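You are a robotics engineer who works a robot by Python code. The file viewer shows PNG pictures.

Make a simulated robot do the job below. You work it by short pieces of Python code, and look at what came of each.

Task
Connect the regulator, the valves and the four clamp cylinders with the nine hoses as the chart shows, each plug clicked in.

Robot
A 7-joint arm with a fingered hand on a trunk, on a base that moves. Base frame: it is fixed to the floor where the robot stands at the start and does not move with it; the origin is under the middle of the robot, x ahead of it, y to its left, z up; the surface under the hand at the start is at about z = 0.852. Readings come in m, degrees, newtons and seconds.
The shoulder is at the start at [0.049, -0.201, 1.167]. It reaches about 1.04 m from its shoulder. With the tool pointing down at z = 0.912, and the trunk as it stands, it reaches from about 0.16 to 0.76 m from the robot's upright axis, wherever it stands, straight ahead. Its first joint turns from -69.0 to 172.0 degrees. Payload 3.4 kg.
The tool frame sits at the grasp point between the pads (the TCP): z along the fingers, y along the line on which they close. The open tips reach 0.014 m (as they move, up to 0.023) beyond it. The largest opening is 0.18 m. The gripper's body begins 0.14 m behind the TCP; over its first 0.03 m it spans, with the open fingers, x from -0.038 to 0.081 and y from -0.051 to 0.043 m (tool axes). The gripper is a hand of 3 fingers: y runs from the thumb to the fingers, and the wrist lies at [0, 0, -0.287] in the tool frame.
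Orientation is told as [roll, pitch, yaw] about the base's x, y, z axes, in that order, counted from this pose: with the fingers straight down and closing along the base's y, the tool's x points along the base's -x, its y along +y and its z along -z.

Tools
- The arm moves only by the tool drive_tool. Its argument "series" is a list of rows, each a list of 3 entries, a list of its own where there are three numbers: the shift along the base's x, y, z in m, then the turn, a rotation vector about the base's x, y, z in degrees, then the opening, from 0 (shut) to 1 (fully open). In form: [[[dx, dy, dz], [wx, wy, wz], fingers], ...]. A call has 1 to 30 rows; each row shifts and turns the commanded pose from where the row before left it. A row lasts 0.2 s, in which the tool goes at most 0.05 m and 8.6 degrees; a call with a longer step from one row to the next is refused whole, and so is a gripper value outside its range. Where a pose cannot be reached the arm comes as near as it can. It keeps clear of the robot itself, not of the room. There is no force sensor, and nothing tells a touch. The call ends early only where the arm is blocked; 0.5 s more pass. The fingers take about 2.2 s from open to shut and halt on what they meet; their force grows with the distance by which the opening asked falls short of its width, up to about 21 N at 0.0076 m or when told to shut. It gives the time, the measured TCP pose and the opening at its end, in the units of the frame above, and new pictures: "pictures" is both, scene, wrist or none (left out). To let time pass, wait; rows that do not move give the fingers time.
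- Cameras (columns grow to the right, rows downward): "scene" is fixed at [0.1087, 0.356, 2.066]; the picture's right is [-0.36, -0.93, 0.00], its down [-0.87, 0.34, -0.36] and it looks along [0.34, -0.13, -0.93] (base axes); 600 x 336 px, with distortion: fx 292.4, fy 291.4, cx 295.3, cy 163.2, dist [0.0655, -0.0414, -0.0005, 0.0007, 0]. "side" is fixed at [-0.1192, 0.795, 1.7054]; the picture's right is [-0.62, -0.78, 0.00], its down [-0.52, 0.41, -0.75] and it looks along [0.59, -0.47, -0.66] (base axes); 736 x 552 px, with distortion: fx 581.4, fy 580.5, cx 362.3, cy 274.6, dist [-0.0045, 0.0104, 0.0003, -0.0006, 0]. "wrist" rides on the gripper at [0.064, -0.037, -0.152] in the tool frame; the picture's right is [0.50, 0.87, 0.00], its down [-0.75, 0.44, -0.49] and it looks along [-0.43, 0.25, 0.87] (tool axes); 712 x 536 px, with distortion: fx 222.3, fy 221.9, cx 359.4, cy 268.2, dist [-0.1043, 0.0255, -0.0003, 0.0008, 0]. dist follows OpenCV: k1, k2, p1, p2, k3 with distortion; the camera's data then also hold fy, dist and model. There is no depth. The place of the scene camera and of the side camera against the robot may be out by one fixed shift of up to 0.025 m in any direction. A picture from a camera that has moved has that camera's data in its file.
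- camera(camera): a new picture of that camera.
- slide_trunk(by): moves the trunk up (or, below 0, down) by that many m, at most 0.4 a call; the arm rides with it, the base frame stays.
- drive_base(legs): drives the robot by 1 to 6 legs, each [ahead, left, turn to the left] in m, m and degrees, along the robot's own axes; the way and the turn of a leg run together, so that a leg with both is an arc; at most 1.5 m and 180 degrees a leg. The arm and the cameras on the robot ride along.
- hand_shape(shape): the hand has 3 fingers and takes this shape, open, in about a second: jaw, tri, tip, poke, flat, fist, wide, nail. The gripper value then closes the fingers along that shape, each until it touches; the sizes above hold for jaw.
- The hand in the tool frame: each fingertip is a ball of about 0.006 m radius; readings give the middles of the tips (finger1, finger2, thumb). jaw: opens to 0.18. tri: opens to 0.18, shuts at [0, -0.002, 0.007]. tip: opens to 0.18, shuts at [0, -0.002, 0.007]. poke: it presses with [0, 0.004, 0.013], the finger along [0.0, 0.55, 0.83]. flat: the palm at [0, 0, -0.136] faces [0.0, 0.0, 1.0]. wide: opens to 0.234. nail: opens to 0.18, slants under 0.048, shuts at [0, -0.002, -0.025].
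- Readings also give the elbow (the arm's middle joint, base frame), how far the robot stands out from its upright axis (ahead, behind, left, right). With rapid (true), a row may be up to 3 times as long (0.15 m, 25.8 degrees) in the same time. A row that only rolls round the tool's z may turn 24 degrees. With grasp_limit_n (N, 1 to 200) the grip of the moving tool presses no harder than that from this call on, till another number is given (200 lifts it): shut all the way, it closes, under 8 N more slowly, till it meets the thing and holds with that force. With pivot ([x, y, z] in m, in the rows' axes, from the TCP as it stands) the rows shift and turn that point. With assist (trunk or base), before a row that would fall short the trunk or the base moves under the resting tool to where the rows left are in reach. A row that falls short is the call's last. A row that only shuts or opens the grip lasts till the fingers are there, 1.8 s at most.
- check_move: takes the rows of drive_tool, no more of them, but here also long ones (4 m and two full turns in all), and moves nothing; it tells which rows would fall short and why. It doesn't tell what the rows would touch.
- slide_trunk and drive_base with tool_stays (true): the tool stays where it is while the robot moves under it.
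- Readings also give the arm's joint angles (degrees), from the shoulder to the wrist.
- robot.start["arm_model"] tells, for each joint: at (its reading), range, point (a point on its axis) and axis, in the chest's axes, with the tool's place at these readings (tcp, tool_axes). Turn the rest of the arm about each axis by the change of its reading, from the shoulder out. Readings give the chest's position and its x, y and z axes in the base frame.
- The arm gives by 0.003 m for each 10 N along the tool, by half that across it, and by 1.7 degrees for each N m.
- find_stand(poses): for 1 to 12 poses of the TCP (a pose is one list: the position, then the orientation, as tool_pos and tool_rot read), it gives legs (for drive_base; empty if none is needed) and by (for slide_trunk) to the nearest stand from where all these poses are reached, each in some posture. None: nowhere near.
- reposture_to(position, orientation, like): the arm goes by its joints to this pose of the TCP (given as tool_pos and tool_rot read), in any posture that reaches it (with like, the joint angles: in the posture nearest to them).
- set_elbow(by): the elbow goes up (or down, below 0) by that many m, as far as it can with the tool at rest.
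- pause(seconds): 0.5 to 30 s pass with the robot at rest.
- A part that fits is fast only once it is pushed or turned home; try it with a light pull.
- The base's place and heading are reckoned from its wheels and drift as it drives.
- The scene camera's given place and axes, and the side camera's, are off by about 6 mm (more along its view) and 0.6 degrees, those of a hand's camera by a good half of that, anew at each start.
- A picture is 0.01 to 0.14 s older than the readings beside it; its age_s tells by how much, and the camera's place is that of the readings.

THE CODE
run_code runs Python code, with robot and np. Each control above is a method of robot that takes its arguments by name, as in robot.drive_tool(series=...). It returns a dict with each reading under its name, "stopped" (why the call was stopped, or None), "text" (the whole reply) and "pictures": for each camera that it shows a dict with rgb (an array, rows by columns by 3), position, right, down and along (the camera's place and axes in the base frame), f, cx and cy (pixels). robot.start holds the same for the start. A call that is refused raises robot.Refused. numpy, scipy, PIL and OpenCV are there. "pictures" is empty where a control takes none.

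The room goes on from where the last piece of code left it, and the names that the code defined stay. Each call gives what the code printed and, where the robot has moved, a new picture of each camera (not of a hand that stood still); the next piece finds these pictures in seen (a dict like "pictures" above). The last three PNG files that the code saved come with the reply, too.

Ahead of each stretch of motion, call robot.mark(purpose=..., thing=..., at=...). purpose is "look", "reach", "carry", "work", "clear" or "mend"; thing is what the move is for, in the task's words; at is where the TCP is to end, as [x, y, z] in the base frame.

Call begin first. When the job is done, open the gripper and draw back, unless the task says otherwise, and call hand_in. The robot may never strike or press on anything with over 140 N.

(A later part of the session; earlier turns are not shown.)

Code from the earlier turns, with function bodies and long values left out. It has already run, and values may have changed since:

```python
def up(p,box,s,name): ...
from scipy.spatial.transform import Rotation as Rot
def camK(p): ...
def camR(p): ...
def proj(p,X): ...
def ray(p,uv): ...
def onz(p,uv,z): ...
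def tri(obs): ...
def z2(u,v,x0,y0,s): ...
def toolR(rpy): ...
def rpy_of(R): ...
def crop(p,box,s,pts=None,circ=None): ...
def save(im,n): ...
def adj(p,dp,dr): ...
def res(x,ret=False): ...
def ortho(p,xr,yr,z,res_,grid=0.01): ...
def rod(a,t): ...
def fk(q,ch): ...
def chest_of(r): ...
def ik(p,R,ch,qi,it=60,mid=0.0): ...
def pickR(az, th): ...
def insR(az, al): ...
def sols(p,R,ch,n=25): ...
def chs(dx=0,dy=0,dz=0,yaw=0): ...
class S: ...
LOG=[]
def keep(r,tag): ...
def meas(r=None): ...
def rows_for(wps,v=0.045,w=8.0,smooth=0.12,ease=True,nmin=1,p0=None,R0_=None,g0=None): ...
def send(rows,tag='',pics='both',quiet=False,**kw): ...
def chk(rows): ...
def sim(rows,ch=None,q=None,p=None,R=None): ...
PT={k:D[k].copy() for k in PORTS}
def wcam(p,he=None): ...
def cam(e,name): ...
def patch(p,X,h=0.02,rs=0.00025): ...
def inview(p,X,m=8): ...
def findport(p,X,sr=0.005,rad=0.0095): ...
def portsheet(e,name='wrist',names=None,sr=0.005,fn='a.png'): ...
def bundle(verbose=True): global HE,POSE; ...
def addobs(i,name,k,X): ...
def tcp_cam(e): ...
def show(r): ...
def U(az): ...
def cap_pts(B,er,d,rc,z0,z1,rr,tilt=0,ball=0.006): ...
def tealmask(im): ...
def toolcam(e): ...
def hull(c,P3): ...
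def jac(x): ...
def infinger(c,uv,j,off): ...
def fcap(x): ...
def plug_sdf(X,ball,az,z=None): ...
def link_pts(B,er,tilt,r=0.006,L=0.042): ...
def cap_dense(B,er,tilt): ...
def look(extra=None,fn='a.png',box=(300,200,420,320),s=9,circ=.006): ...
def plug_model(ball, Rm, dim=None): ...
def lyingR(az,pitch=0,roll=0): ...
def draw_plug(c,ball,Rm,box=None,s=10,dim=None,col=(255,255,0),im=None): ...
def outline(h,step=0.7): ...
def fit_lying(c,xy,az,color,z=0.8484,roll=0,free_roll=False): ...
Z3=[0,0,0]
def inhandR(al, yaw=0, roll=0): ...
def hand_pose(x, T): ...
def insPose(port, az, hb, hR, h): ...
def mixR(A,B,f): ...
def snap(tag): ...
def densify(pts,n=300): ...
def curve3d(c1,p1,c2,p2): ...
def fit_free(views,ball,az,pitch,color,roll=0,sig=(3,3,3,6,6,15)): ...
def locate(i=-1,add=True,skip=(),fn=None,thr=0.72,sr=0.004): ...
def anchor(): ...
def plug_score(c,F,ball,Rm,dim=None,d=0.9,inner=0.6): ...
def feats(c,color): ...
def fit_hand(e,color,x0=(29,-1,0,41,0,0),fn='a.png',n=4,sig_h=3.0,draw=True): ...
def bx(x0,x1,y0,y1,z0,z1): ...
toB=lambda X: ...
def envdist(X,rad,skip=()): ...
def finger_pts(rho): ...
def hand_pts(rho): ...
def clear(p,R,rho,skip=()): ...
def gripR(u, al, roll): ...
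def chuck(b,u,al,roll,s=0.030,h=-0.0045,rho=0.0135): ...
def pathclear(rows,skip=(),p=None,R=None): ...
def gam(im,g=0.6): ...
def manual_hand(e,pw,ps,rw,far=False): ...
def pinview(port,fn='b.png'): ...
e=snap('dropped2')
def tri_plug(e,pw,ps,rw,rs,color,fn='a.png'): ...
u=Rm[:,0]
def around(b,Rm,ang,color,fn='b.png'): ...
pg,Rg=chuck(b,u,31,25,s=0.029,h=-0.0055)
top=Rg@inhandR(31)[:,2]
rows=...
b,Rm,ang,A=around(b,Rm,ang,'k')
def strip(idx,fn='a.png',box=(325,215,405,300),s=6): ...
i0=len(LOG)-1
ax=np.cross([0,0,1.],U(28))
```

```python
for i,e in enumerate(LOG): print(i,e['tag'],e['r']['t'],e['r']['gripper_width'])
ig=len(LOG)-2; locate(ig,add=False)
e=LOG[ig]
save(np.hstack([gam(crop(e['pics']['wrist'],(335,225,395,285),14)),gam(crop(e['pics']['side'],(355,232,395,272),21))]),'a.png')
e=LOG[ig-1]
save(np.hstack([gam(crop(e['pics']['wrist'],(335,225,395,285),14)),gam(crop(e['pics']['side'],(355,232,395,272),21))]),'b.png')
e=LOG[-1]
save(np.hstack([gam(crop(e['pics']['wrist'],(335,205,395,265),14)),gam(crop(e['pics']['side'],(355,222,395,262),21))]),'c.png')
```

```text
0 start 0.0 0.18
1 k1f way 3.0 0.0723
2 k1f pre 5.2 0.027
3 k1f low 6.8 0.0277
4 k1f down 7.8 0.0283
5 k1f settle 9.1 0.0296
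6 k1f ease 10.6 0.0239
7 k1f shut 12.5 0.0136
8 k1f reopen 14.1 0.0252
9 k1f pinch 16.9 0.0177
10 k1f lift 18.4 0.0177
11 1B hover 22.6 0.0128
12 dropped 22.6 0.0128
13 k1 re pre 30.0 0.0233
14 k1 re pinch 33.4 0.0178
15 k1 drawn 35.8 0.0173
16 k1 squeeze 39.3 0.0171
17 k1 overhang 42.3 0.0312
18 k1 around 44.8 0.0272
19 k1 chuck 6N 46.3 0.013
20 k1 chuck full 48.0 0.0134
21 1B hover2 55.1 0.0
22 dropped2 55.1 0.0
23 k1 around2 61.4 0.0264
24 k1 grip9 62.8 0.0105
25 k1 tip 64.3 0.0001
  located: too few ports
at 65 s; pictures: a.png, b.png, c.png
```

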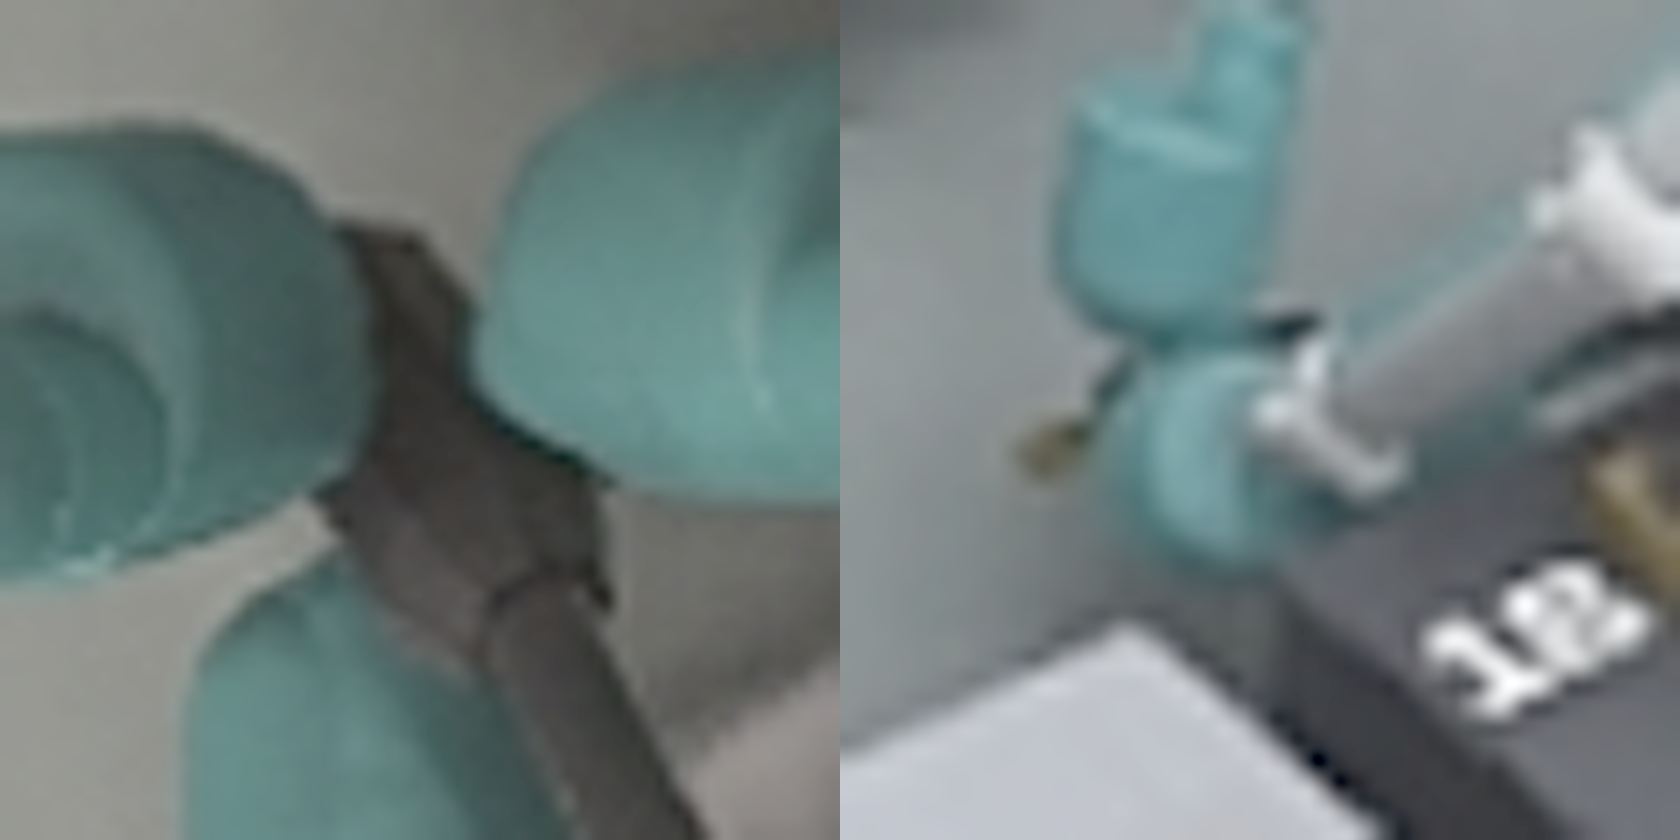

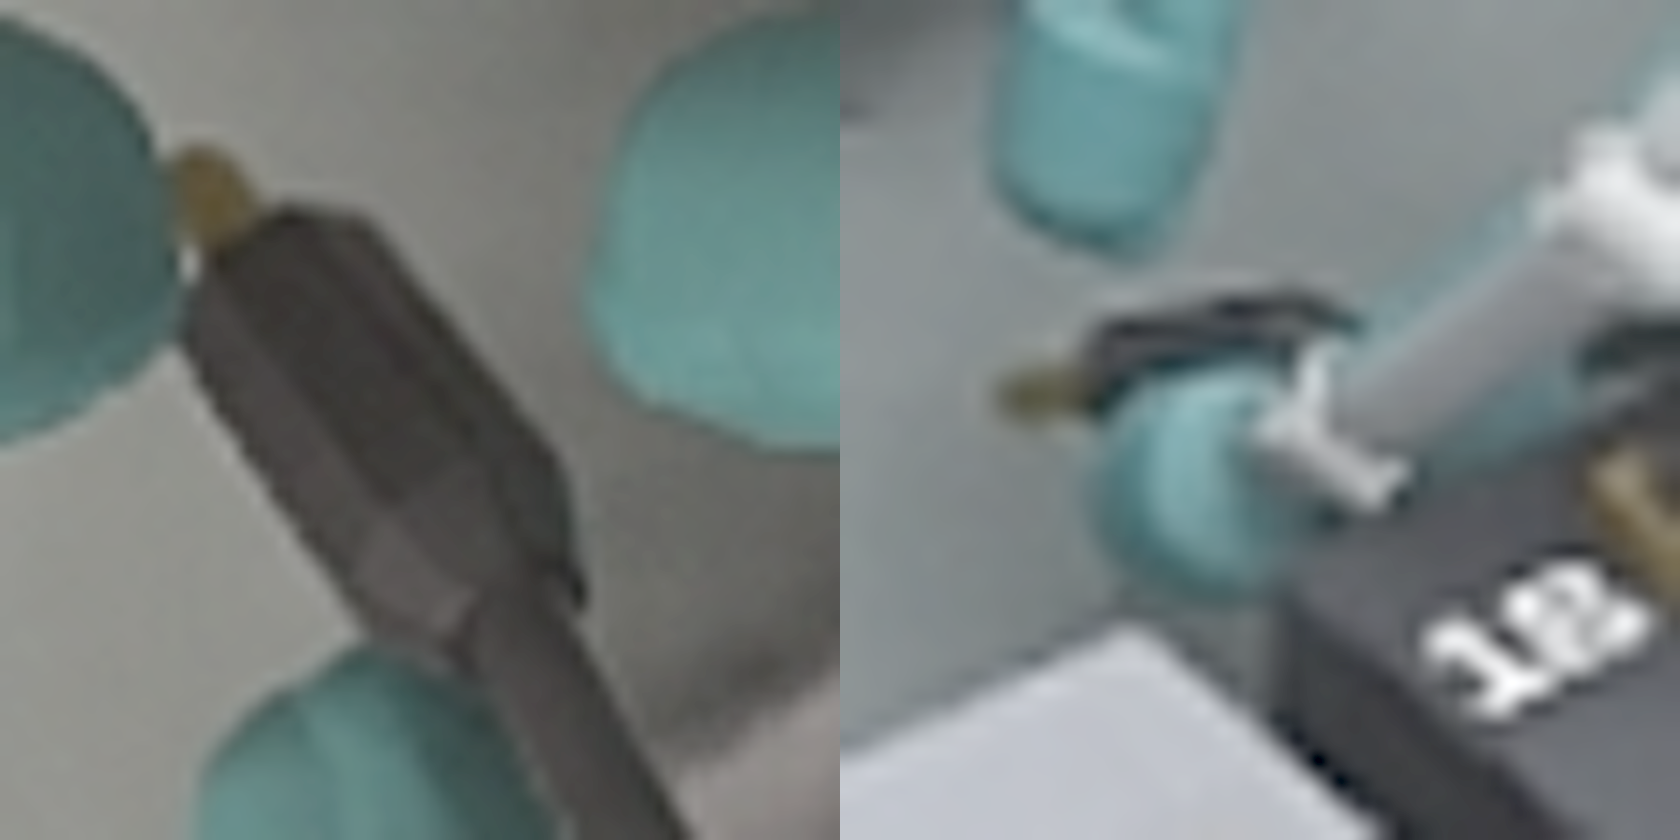

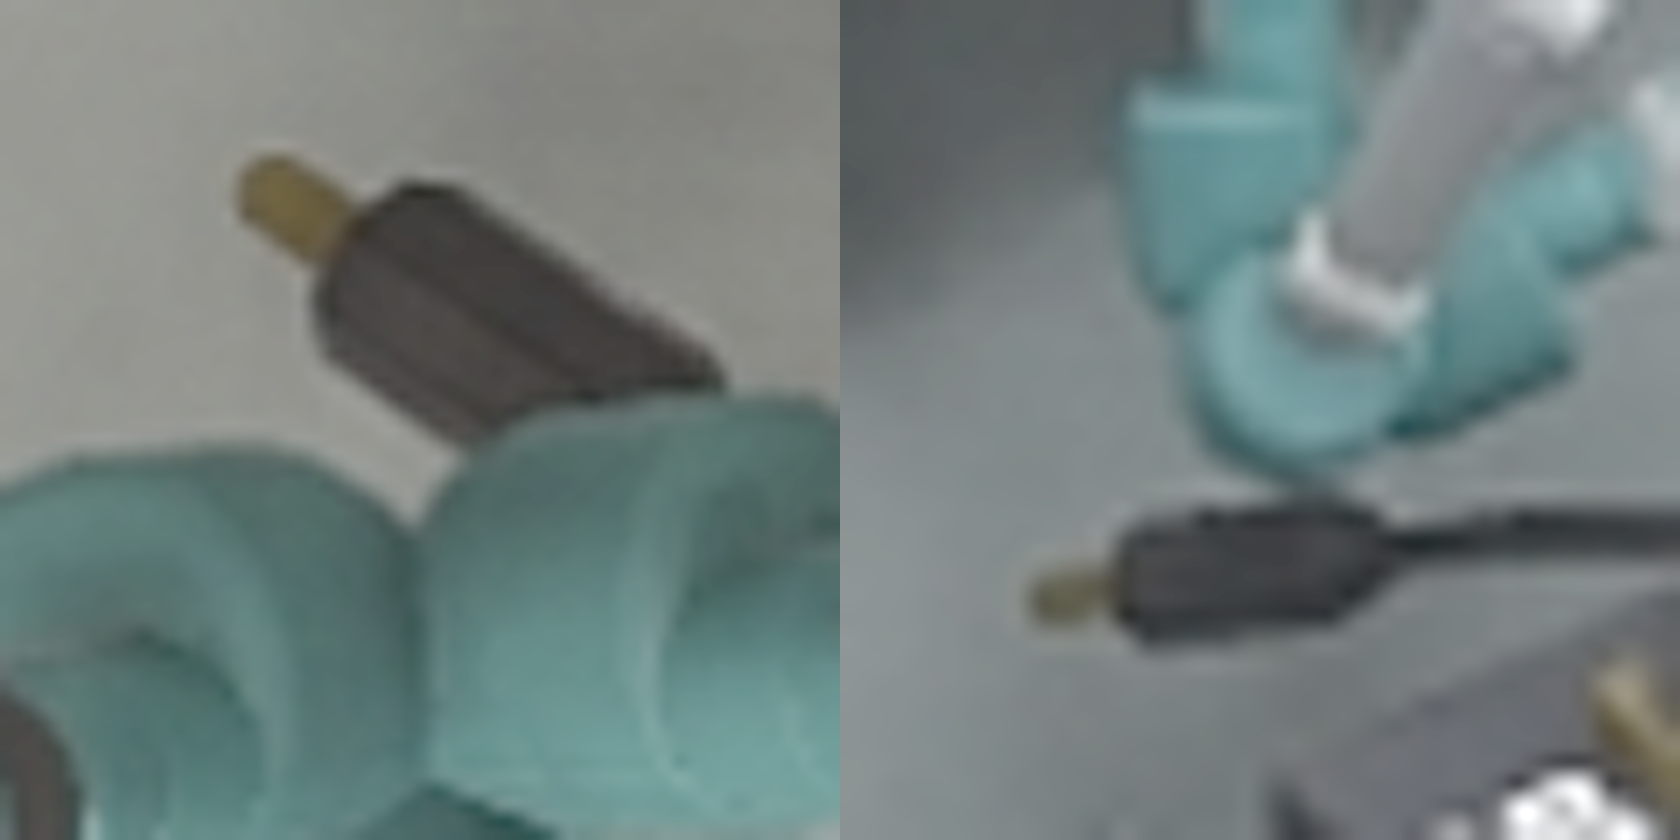

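```python
locate(add=False); e=LOG[-1]
A_,ra=tri([(e['cam'],z2(273,195,335,205,14)),(cam(e,'side'),z2(1065-840,598,355,222,21))]); print(A_,ra)
b,Rm,ang=fit_free([e['cam'],cam(e,'side')],A_,26,25,'k',sig=(.7,.7,.7,5,5,25)); print(b,ang); u=Rm[:,0]
save(np.hstack([draw_plug(e['cam'],b,Rm,s=9),draw_plug(cam(e,'side'),b,Rm,s=9)]),'a.png')
for al in (28,31,34): print(al,[(roll,round(float(clear(*chuck(b,u,al,roll,s=0.028,h=-0.006),0.019)[0])*1e3,1)) for roll in (15,20,25,30,35)])
```

```text
located with ['SUP', 'INL', '1B', '2B', '3B', '2A'] res 0.16 tcp-S.p [ 0.5 -0.1 -1.1] rot [ 0.24 -0.07  0.05]
[0.6728 0.1686 0.8697] [array([0.8, 0.1]), array([-0.3, -0.2])]
[0.6737 0.1692 0.8695] [27.3946 24.2455 21.6999]
28 [(15, -5.6), (20, -3.3), (25, -3.6), (30, -5.9), (35, -8.1)]
31 [(15, -3.8), (20, -2.0), (25, 0.6), (30, -2.6), (35, -4.8)]
34 [(15, -2.7), (20, -0.4), (25, 2.6), (30, 1.3), (35, -1.3)]
at 65 s; pictures: a.png
```

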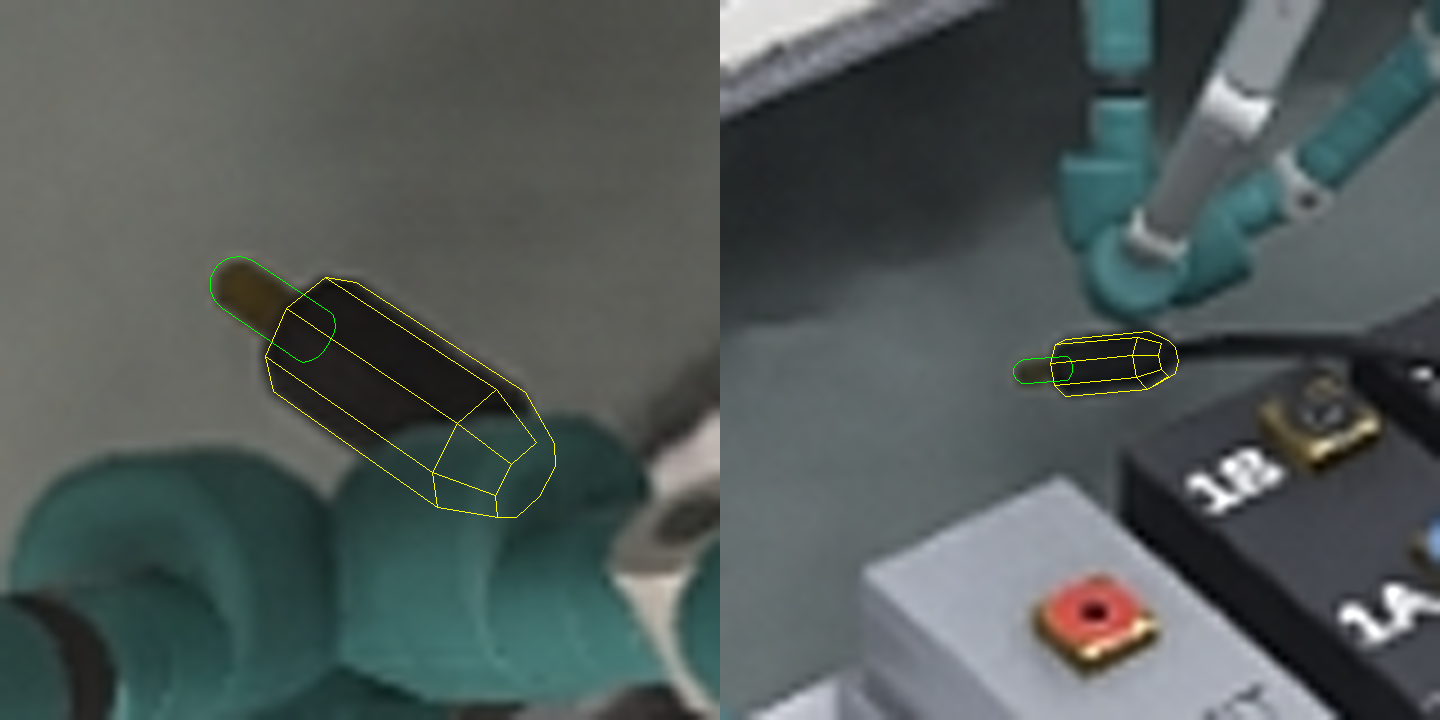

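```python
anchor()
pg,Rg=chuck(b,u,33,26,s=0.029,h=-0.0055); top=Rg@inhandR(33)[:,2]
rows=[[Z3,Z3,0.15]]+rows_for([(pg+0.02*top,Rg,0.15,0.015),(pg,Rg,0.15,0.007)],smooth=0.06,g0=0.15)+[[Z3,Z3,0.15]]*2+[[Z3,Z3,0.11],[Z3,Z3,0.055]]
pathclear(rows)
robot.mark(purpose='mend',thing='dropped plug of the first black hose',at=pg.tolist())
r=send(rows,'k1 fixed',grasp_limit_n=200); i0=len(LOG)-1
def wait(s,tag='wait'):
    r=robot.pause(seconds=s); S.r=r
    for n in ('side','wrist'): r['pictures'].update(robot.camera(camera=n)['pictures'])
    keep(r,tag); show(r); return r
r=wait(1.5)
strip([i0,i0+1],s=9)
save(np.hstack([gam(crop(LOG[i]['pics']['side'],(355,232,395,272),18)) for i in (i0,i0+1)]),'b.png')
```

```text
least clearance 2.6 mm ('valve1', 32) row 6 of 11
t 68.6 stop None pos [0.65   0.1543 0.8869] err [-0.2 -0.5  0.6] rot [ 0.2 -0.2  0.2] w 0.0204 | by camera err [ 0.6 -0.1  1.7] rot [ 0.1  -0.14  0.14]
  q [109.0, 18.0, -114.3, 87.4, -91.0, 34.9, 64.0] tips [[10.3, 7.2, 4.7], [-7.7, 5.3, 5.3], [0.3, -8.6, 3.8]] trunk [-0.275, 0.267]
t 70.5 stop None pos [0.6499 0.1544 0.8869] err [-0.3 -0.4  0.6] rot [ 0.2 -0.2  0.1] w 0.0203 | by camera err [ 0.5 -0.1  1.7] rot [ 0.1  -0.15  0.13]
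  q [109.0, 18.0, -114.3, 87.4, -91.0, 34.9, 64.0] tips [[10.3, 7.2, 4.7], [-7.7, 5.2, 4.5], [0.3, -8.6, 3.8]] trunk [-0.275, 0.267]
at 71 s; pictures: scene, wrist, side, a.png, b.png
```

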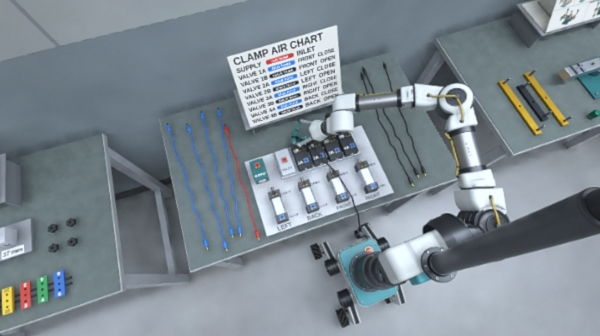

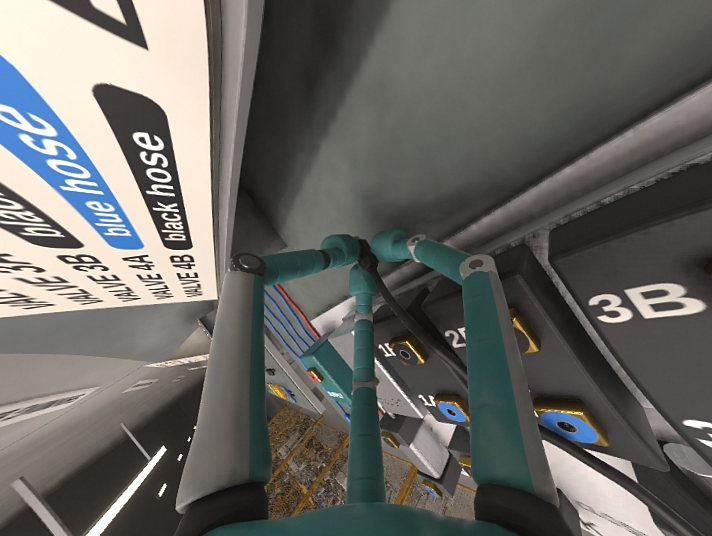

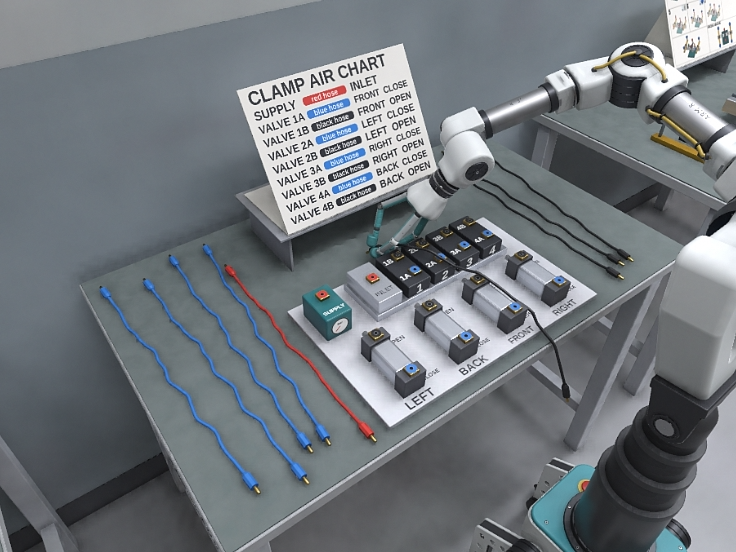

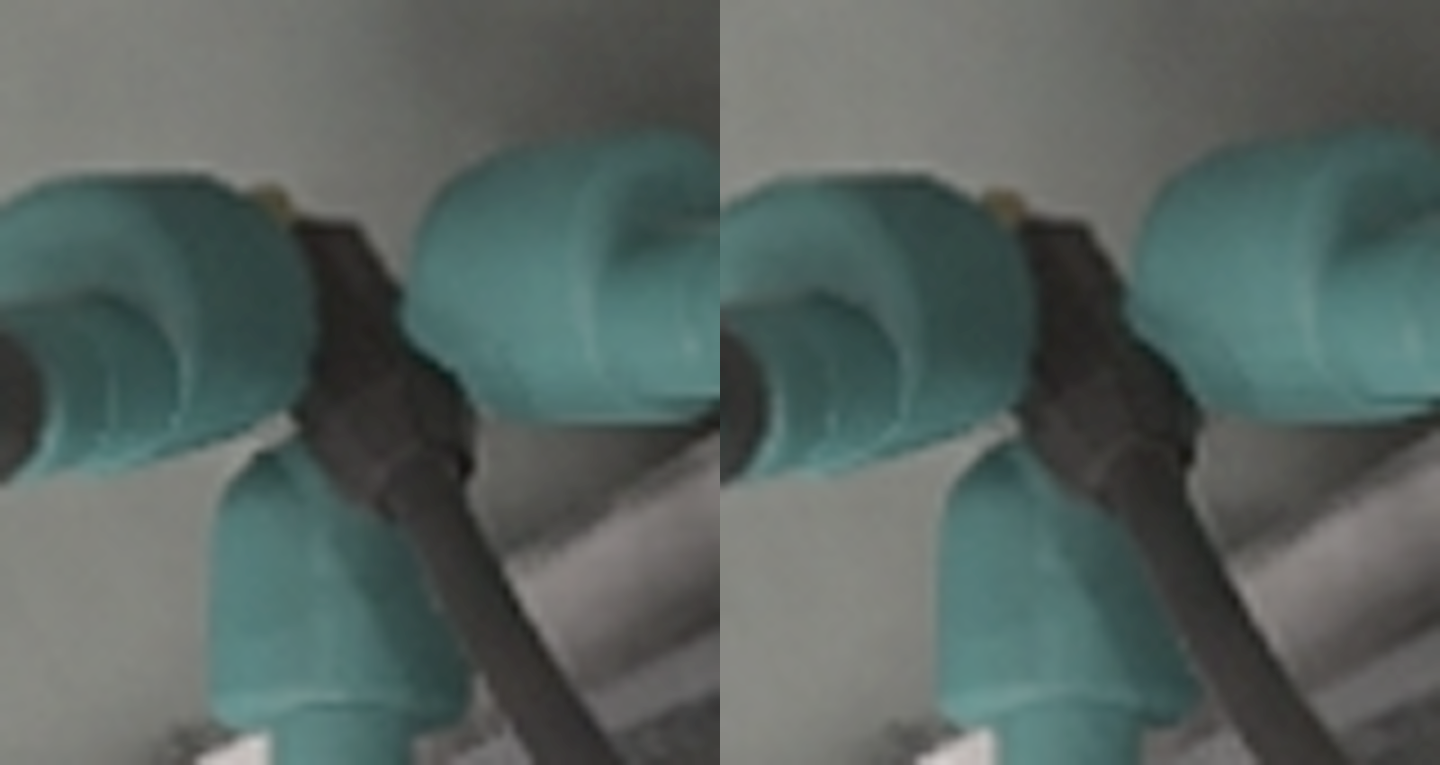

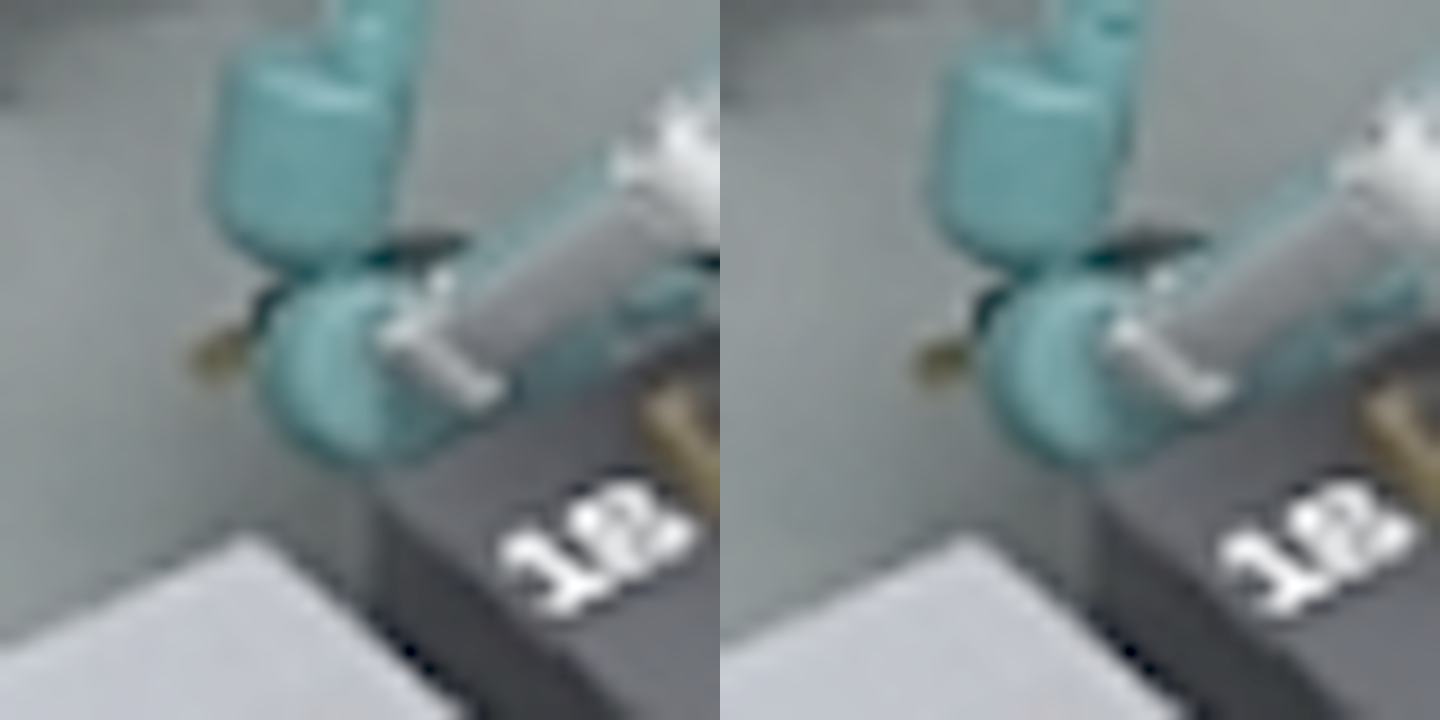

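```python
locate(add=False); anchor(); ax=np.cross([0,0,1.],U(28)); i0=len(LOG)-1
robot.mark(purpose='carry',thing='black hose plug to valve port 1B',at=[0.586,0.151,0.962])
def held(r):
    T=np.array(r['fingertips']); return min(np.linalg.norm(T[i]-T[j]) for i,j in ((0,1),(0,2),(1,2)))>0.0125 and abs(r['gripper_width']-S.g*0.18)>0.002
for dp,da in (((-0.004,-0.002,0.04),12),((-0.012,-0.002,0.025),20)):
    r=send(rows_for([(S.p+dp,Rot.from_rotvec(np.radians(da)*ax).as_matrix()@S.R,None,0.012)],w=6),'k1 tip')
    if not held(r): break
strip(range(i0,len(LOG)),s=7)
```

```text
located with ['1B', '1A'] res 0.15 tcp-S.p [ 0.2 -0.3  0.4] rot [ 0.07 -0.18  0.14]
t 72.7 stop None pos [0.6455 0.1517 0.9271] err [-0.9 -0.8  0.3] rot [-0.1 -0.2  0.1] w 0.0193 | by camera err [-1.7 -0.7  0.6] rot [-0.02 -0.08  0.11]
  q [109.4, 15.3, -108.8, 77.7, -73.5, 51.5, 50.1] tips [[10.3, 7.2, 4.7], [-7.1, 5.2, 3.9], [0.3, -8.6, 3.8]] trunk [-0.275, 0.267]
t 74.7 stop None pos [0.6336 0.1498 0.9519] err [-0.8 -0.7  0.1] rot [-0.1 -0.3  0.1] w 0.0186 | by camera err [ 0.  -1.   0.6] rot [ 0.16 -0.23 -0.05]
  q [108.4, 4.5, -107.1, 54.8, -58.9, 76.7, 39.8] tips [[10.3, 7.2, 4.7], [-7.1, 5.2, 3.9], [-0.8, -8.8, 4.0]] trunk [-0.275, 0.267]
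at 75 s; pictures: scene, wrist, side, a.png
```

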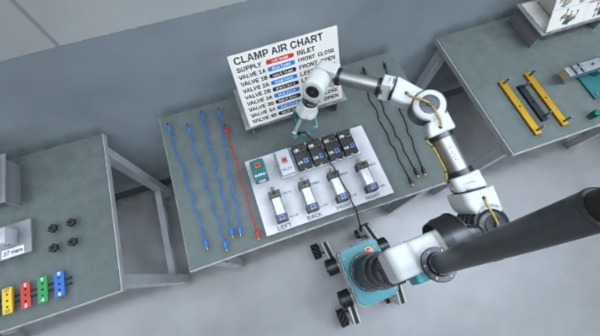

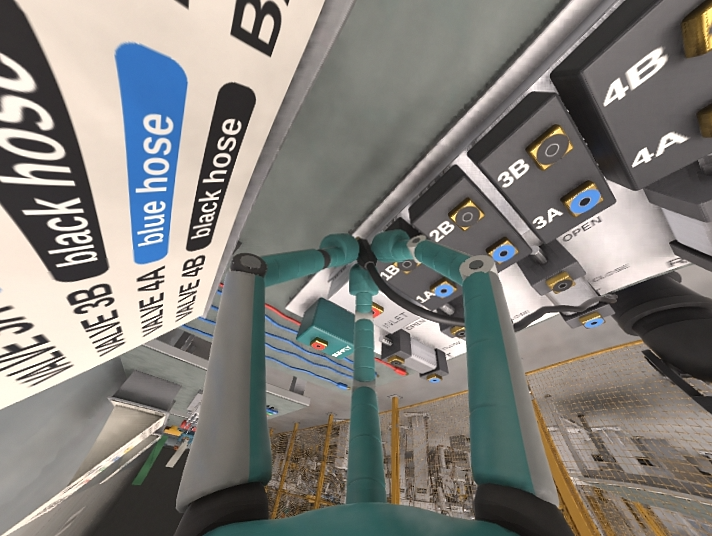

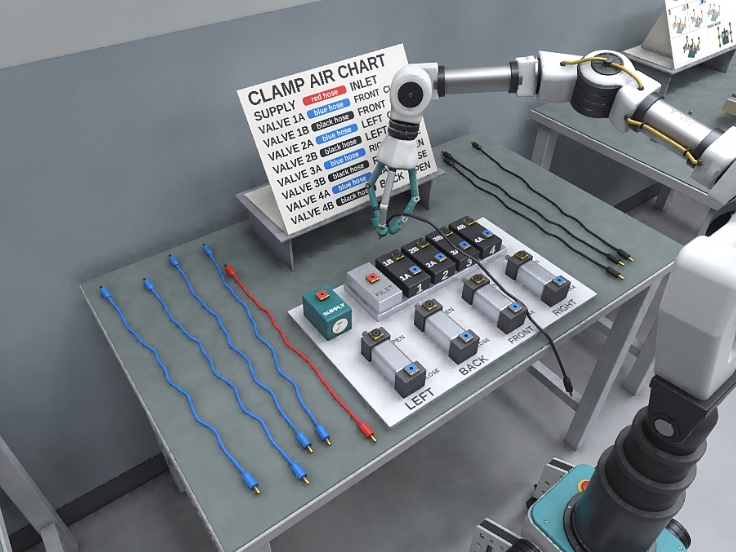

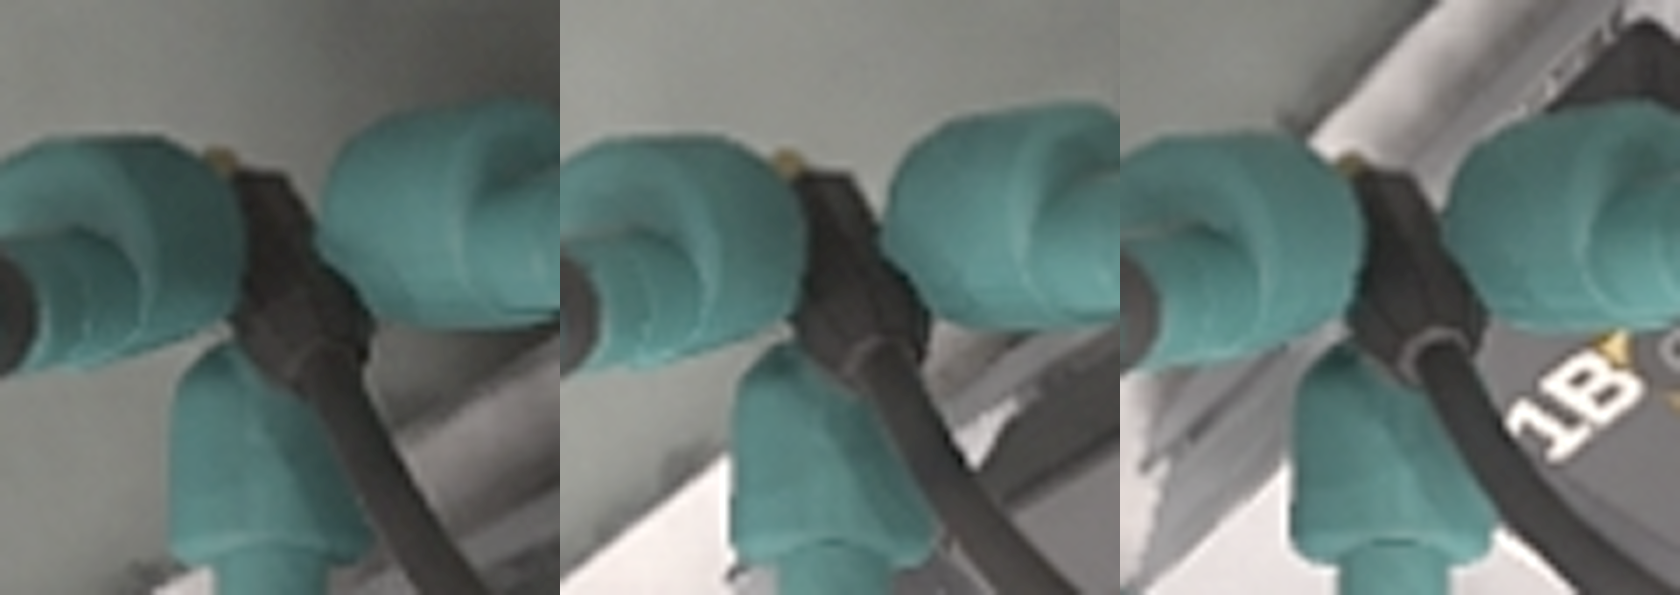

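```python
locate(); e=LOG[-1]
def pinzoom(fn='a.png',guess=np.array([0.002,-0.006,0.03])):
    e=LOG[-1]; p,R=e['tcp']; m=proj(cam(e,'side'),p+R@guess)[0].astype(int); S.sb=(int(m[0]-20),int(m[1]-24))
    save(np.hstack([gam(crop(e['pics']['wrist'],(335,225,395,285),14)),gam(crop(e['pics']['side'],(*S.sb,S.sb[0]+40,S.sb[1]+40),21))]),fn)
def mh(pw,ps,rw): return manual_hand(LOG[-1],z2(*pw,335,225,14),z2(ps[0]-840,ps[1],*S.sb,21),z2(*rw,335,225,14))
pinzoom()
```

```text
located with ['SUP', '2B', '3B', '1A', '2A', '3A', 'FO', 'FC'] res 0.22 tcp-S.p [-0.  -0.3 -0.5] rot [ 0.14 -0.23 -0.04]
at 75 s; pictures: a.png
```

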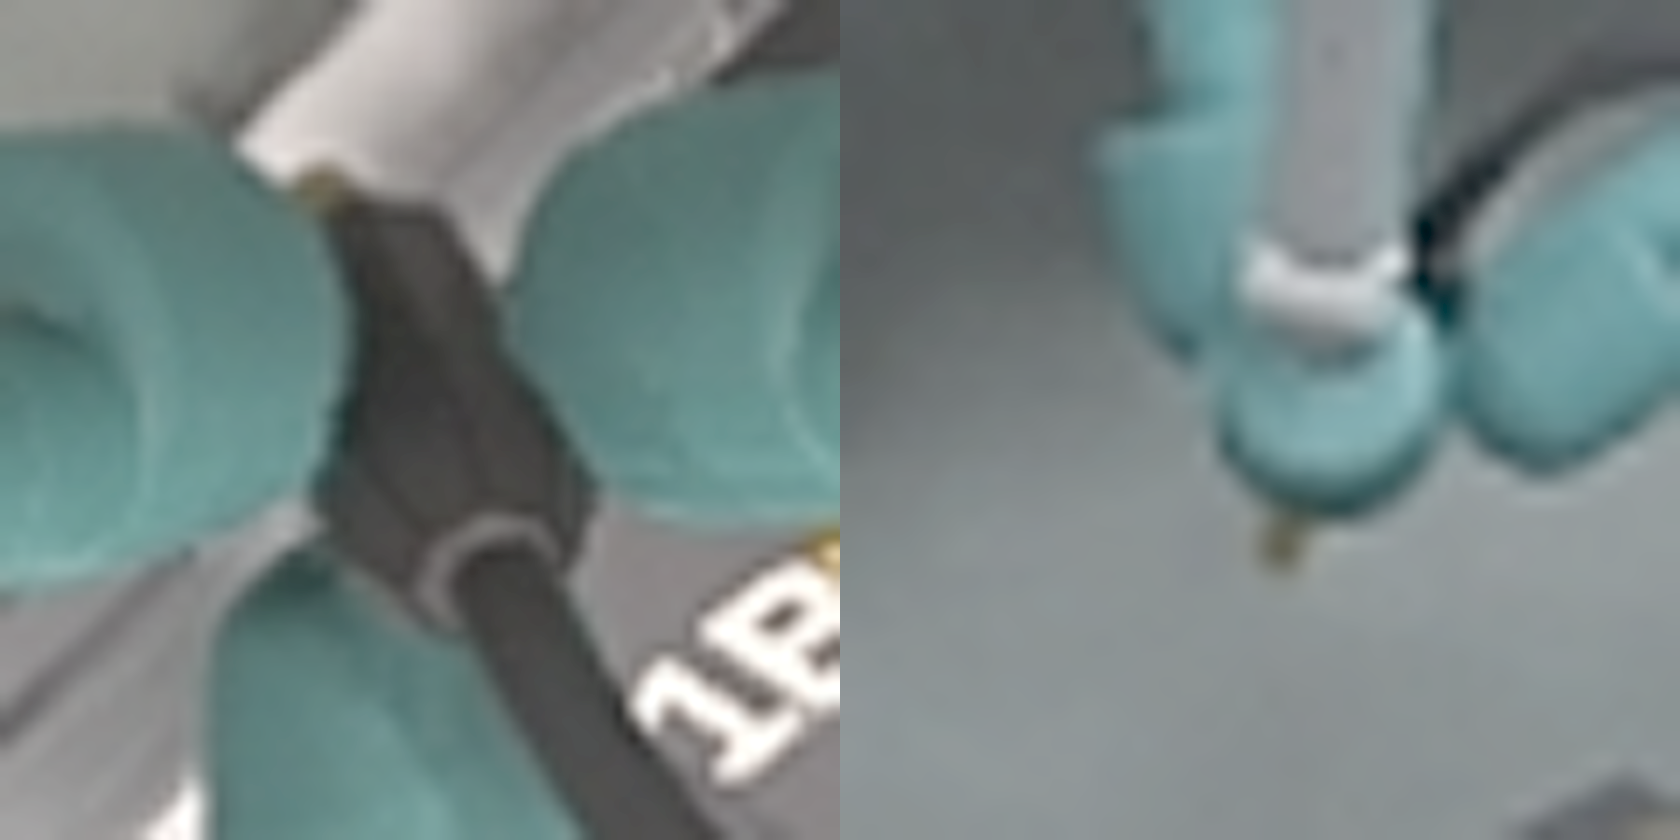

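```python
hb,hR=mh((320,213),(1281,548),(497,583))
anchor(); AZ=-15
p1,R1=insPose(PT['1B'],AZ,hb,hR,0.014)
rows=rows_for([(p1+[0.02,0,0.008],mixR(S.R,R1,0.6),None,0.018),(p1,R1,None,0.012)],w=7)
sim(rows); pathclear(rows); o=chk(rows)
if 'every row' in o['text']:
    r=send(rows,'1B hover3'); locate(); pinview('1B')
```

```text
res [array([-0.,  0.]), array([0., 0.])] ball [ 2.1 -5.3 31.5] axis [-0.0289 -0.2433  0.9695] alpha 14.2 tips [[-29.3, -7.4, -5.5], [-29.1, 10.0, -3.5], [-25.8, 3.7, 10.1]] radial [ 9.2 10.6 10.8]
sim n 6 q [ 108.   -7. -111.   41.  -53.   94.   59.] worst 0.0002 margin 16 elbow [ 0.42 -0.13  1.24]
  least clearance 29.7 mm ('p1B', 48) row 5 of 6
every row is in reach
fingertips at the last pose, as now bent (base frame): [[0.572, 0.149, 0.953], [0.576, 0.166, 0.954], [0.59, 0.156, 0.949]]
t 80.5 stop None pos [0.5824 0.1585 0.9561] err [-1.   0.7  0.1] rot [ 0.1 -0.   0.2] w 0.0196 | by camera err [ 0.4 -0.2  1.2] rot [0.04 0.09 0.09]
  q [108.8, -6.8, -111.7, 41.7, -52.9, 93.7, 59.2] tips [[9.8, 7.4, 5.0], [-7.4, 6.2, 4.1], [0.2, -9.7, 5.0]] trunk [-0.275, 0.267]
  located with ['SUP', '2B', '3B', '2A', '3A', 'FO', 'RC'] res 0.29 tcp-S.p [0.5 0.6 0.5] rot [0.04 0.08 0.01]
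  pin ball - port (mm) [ 0.5  0.6 14.5] axis [-0.001  0.001 -1.   ]
at 81 s; pictures: scene, wrist, side, b.png
```

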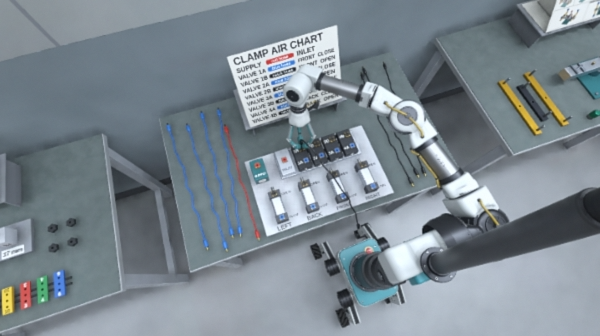

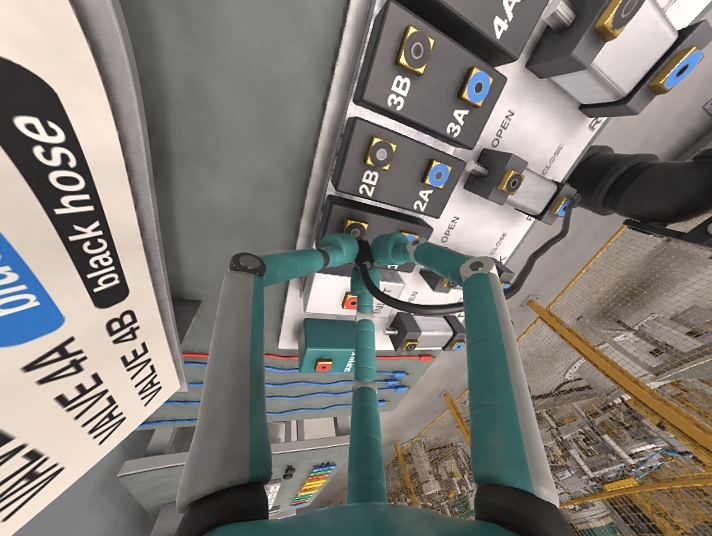

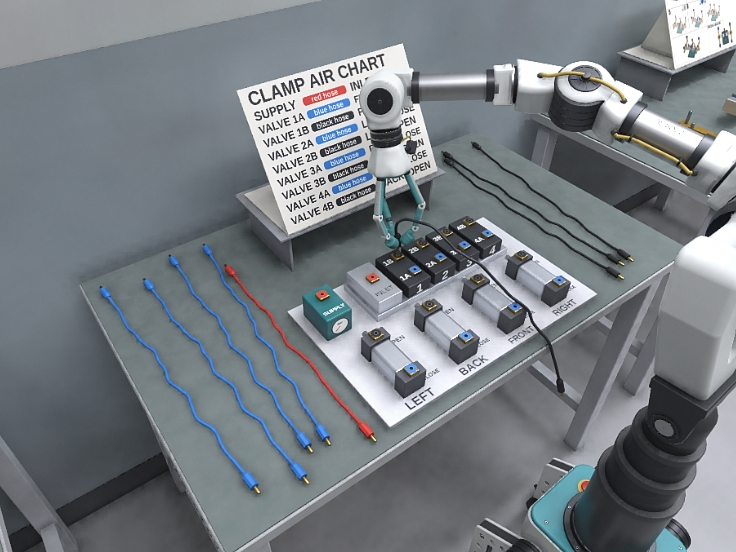

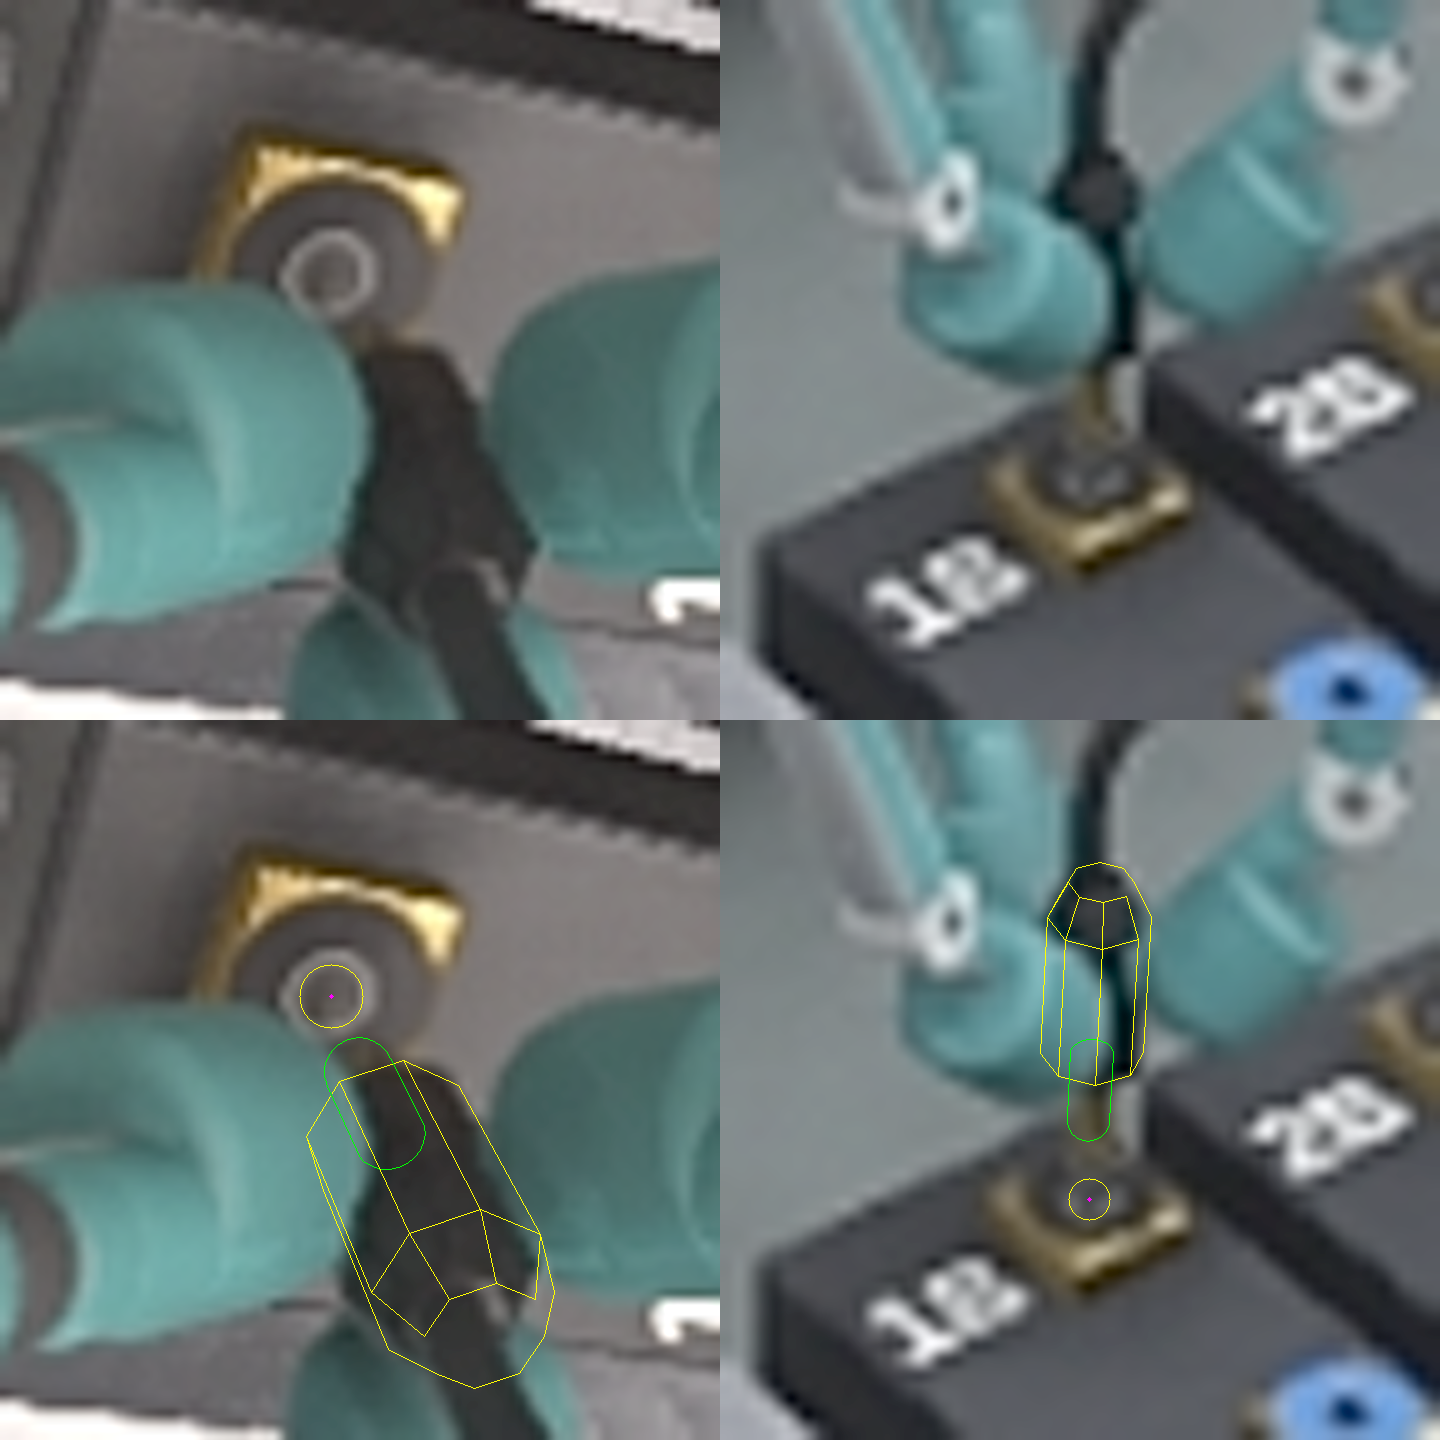

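```python
def mh2(pw,ps,rw): 
    (x0,y0,s0),(x1,y1,s1)=S.bx
    return manual_hand(LOG[-1],z2(*pw,x0,y0,s0),z2(ps[0]-720,ps[1],x1,y1,s1),z2(*rw,x0,y0,s0))
hb,hR=mh2((362,360),(1093,411),(462,597))
anchor()
p1,R1=insPose(PT['1B'],AZ,hb,hR,0.006); print(np.degrees(Rot.from_matrix(R1@S.R.T).as_rotvec()))
robot.mark(purpose='work',thing='press the black plug into valve port 1B',at=(p1-[0,0,0.02]).tolist())
rows=rows_for([(p1,R1,None,0.005)],nmin=2)+[[[0,0,-0.004],Z3,S.g]]*3+[[[0,0,-0.003],Z3,S.g]]
r=send(rows,'1B in'); locate(skip=['1B']); pinview('1B')
```

```text
res [array([ 0.5, -0.3]), array([-0.2, -0. ])] ball [ 1.3 -4.4 32.6] axis [-0.0569 -0.1731  0.9833] alpha 10.5 tips [[-29.7, -6.9, -6.8], [-29.4, 10.3, -5.6], [-26.2, 2.7, 10.0]] radial [ 9.7 11.7 10.3]
[-2.5814 -3.5623  0.3348]
t 83.0 stop None pos [0.5797 0.1582 0.9322] err [-2.5  0.  -1.8] rot [0.1 0.2 0.3] w 0.0127 | by camera err [-2.6 -0.  -1.7] rot [0.21 0.19 0.19]
  q [109.3, -6.8, -114.6, 46.6, -54.5, 88.9, 62.0] tips [[3.7, -1.0, 2.8], [-3.7, 4.9, 5.6], [0.1, -9.0, 4.3]] trunk [-0.275, 0.267]
  located with ['SUP', '2B', '3B', '2A', '3A', 'FO', 'BC'] res 0.2 tcp-S.p [-1.6  0.2 -2.5] rot [0.13 0.16 0.19]
  pin ball - port (mm) [ -1.7   0.3 -11.5] axis [-0.003  0.002 -1.   ]
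at 83 s; pictures: scene, wrist, side, b.png
```

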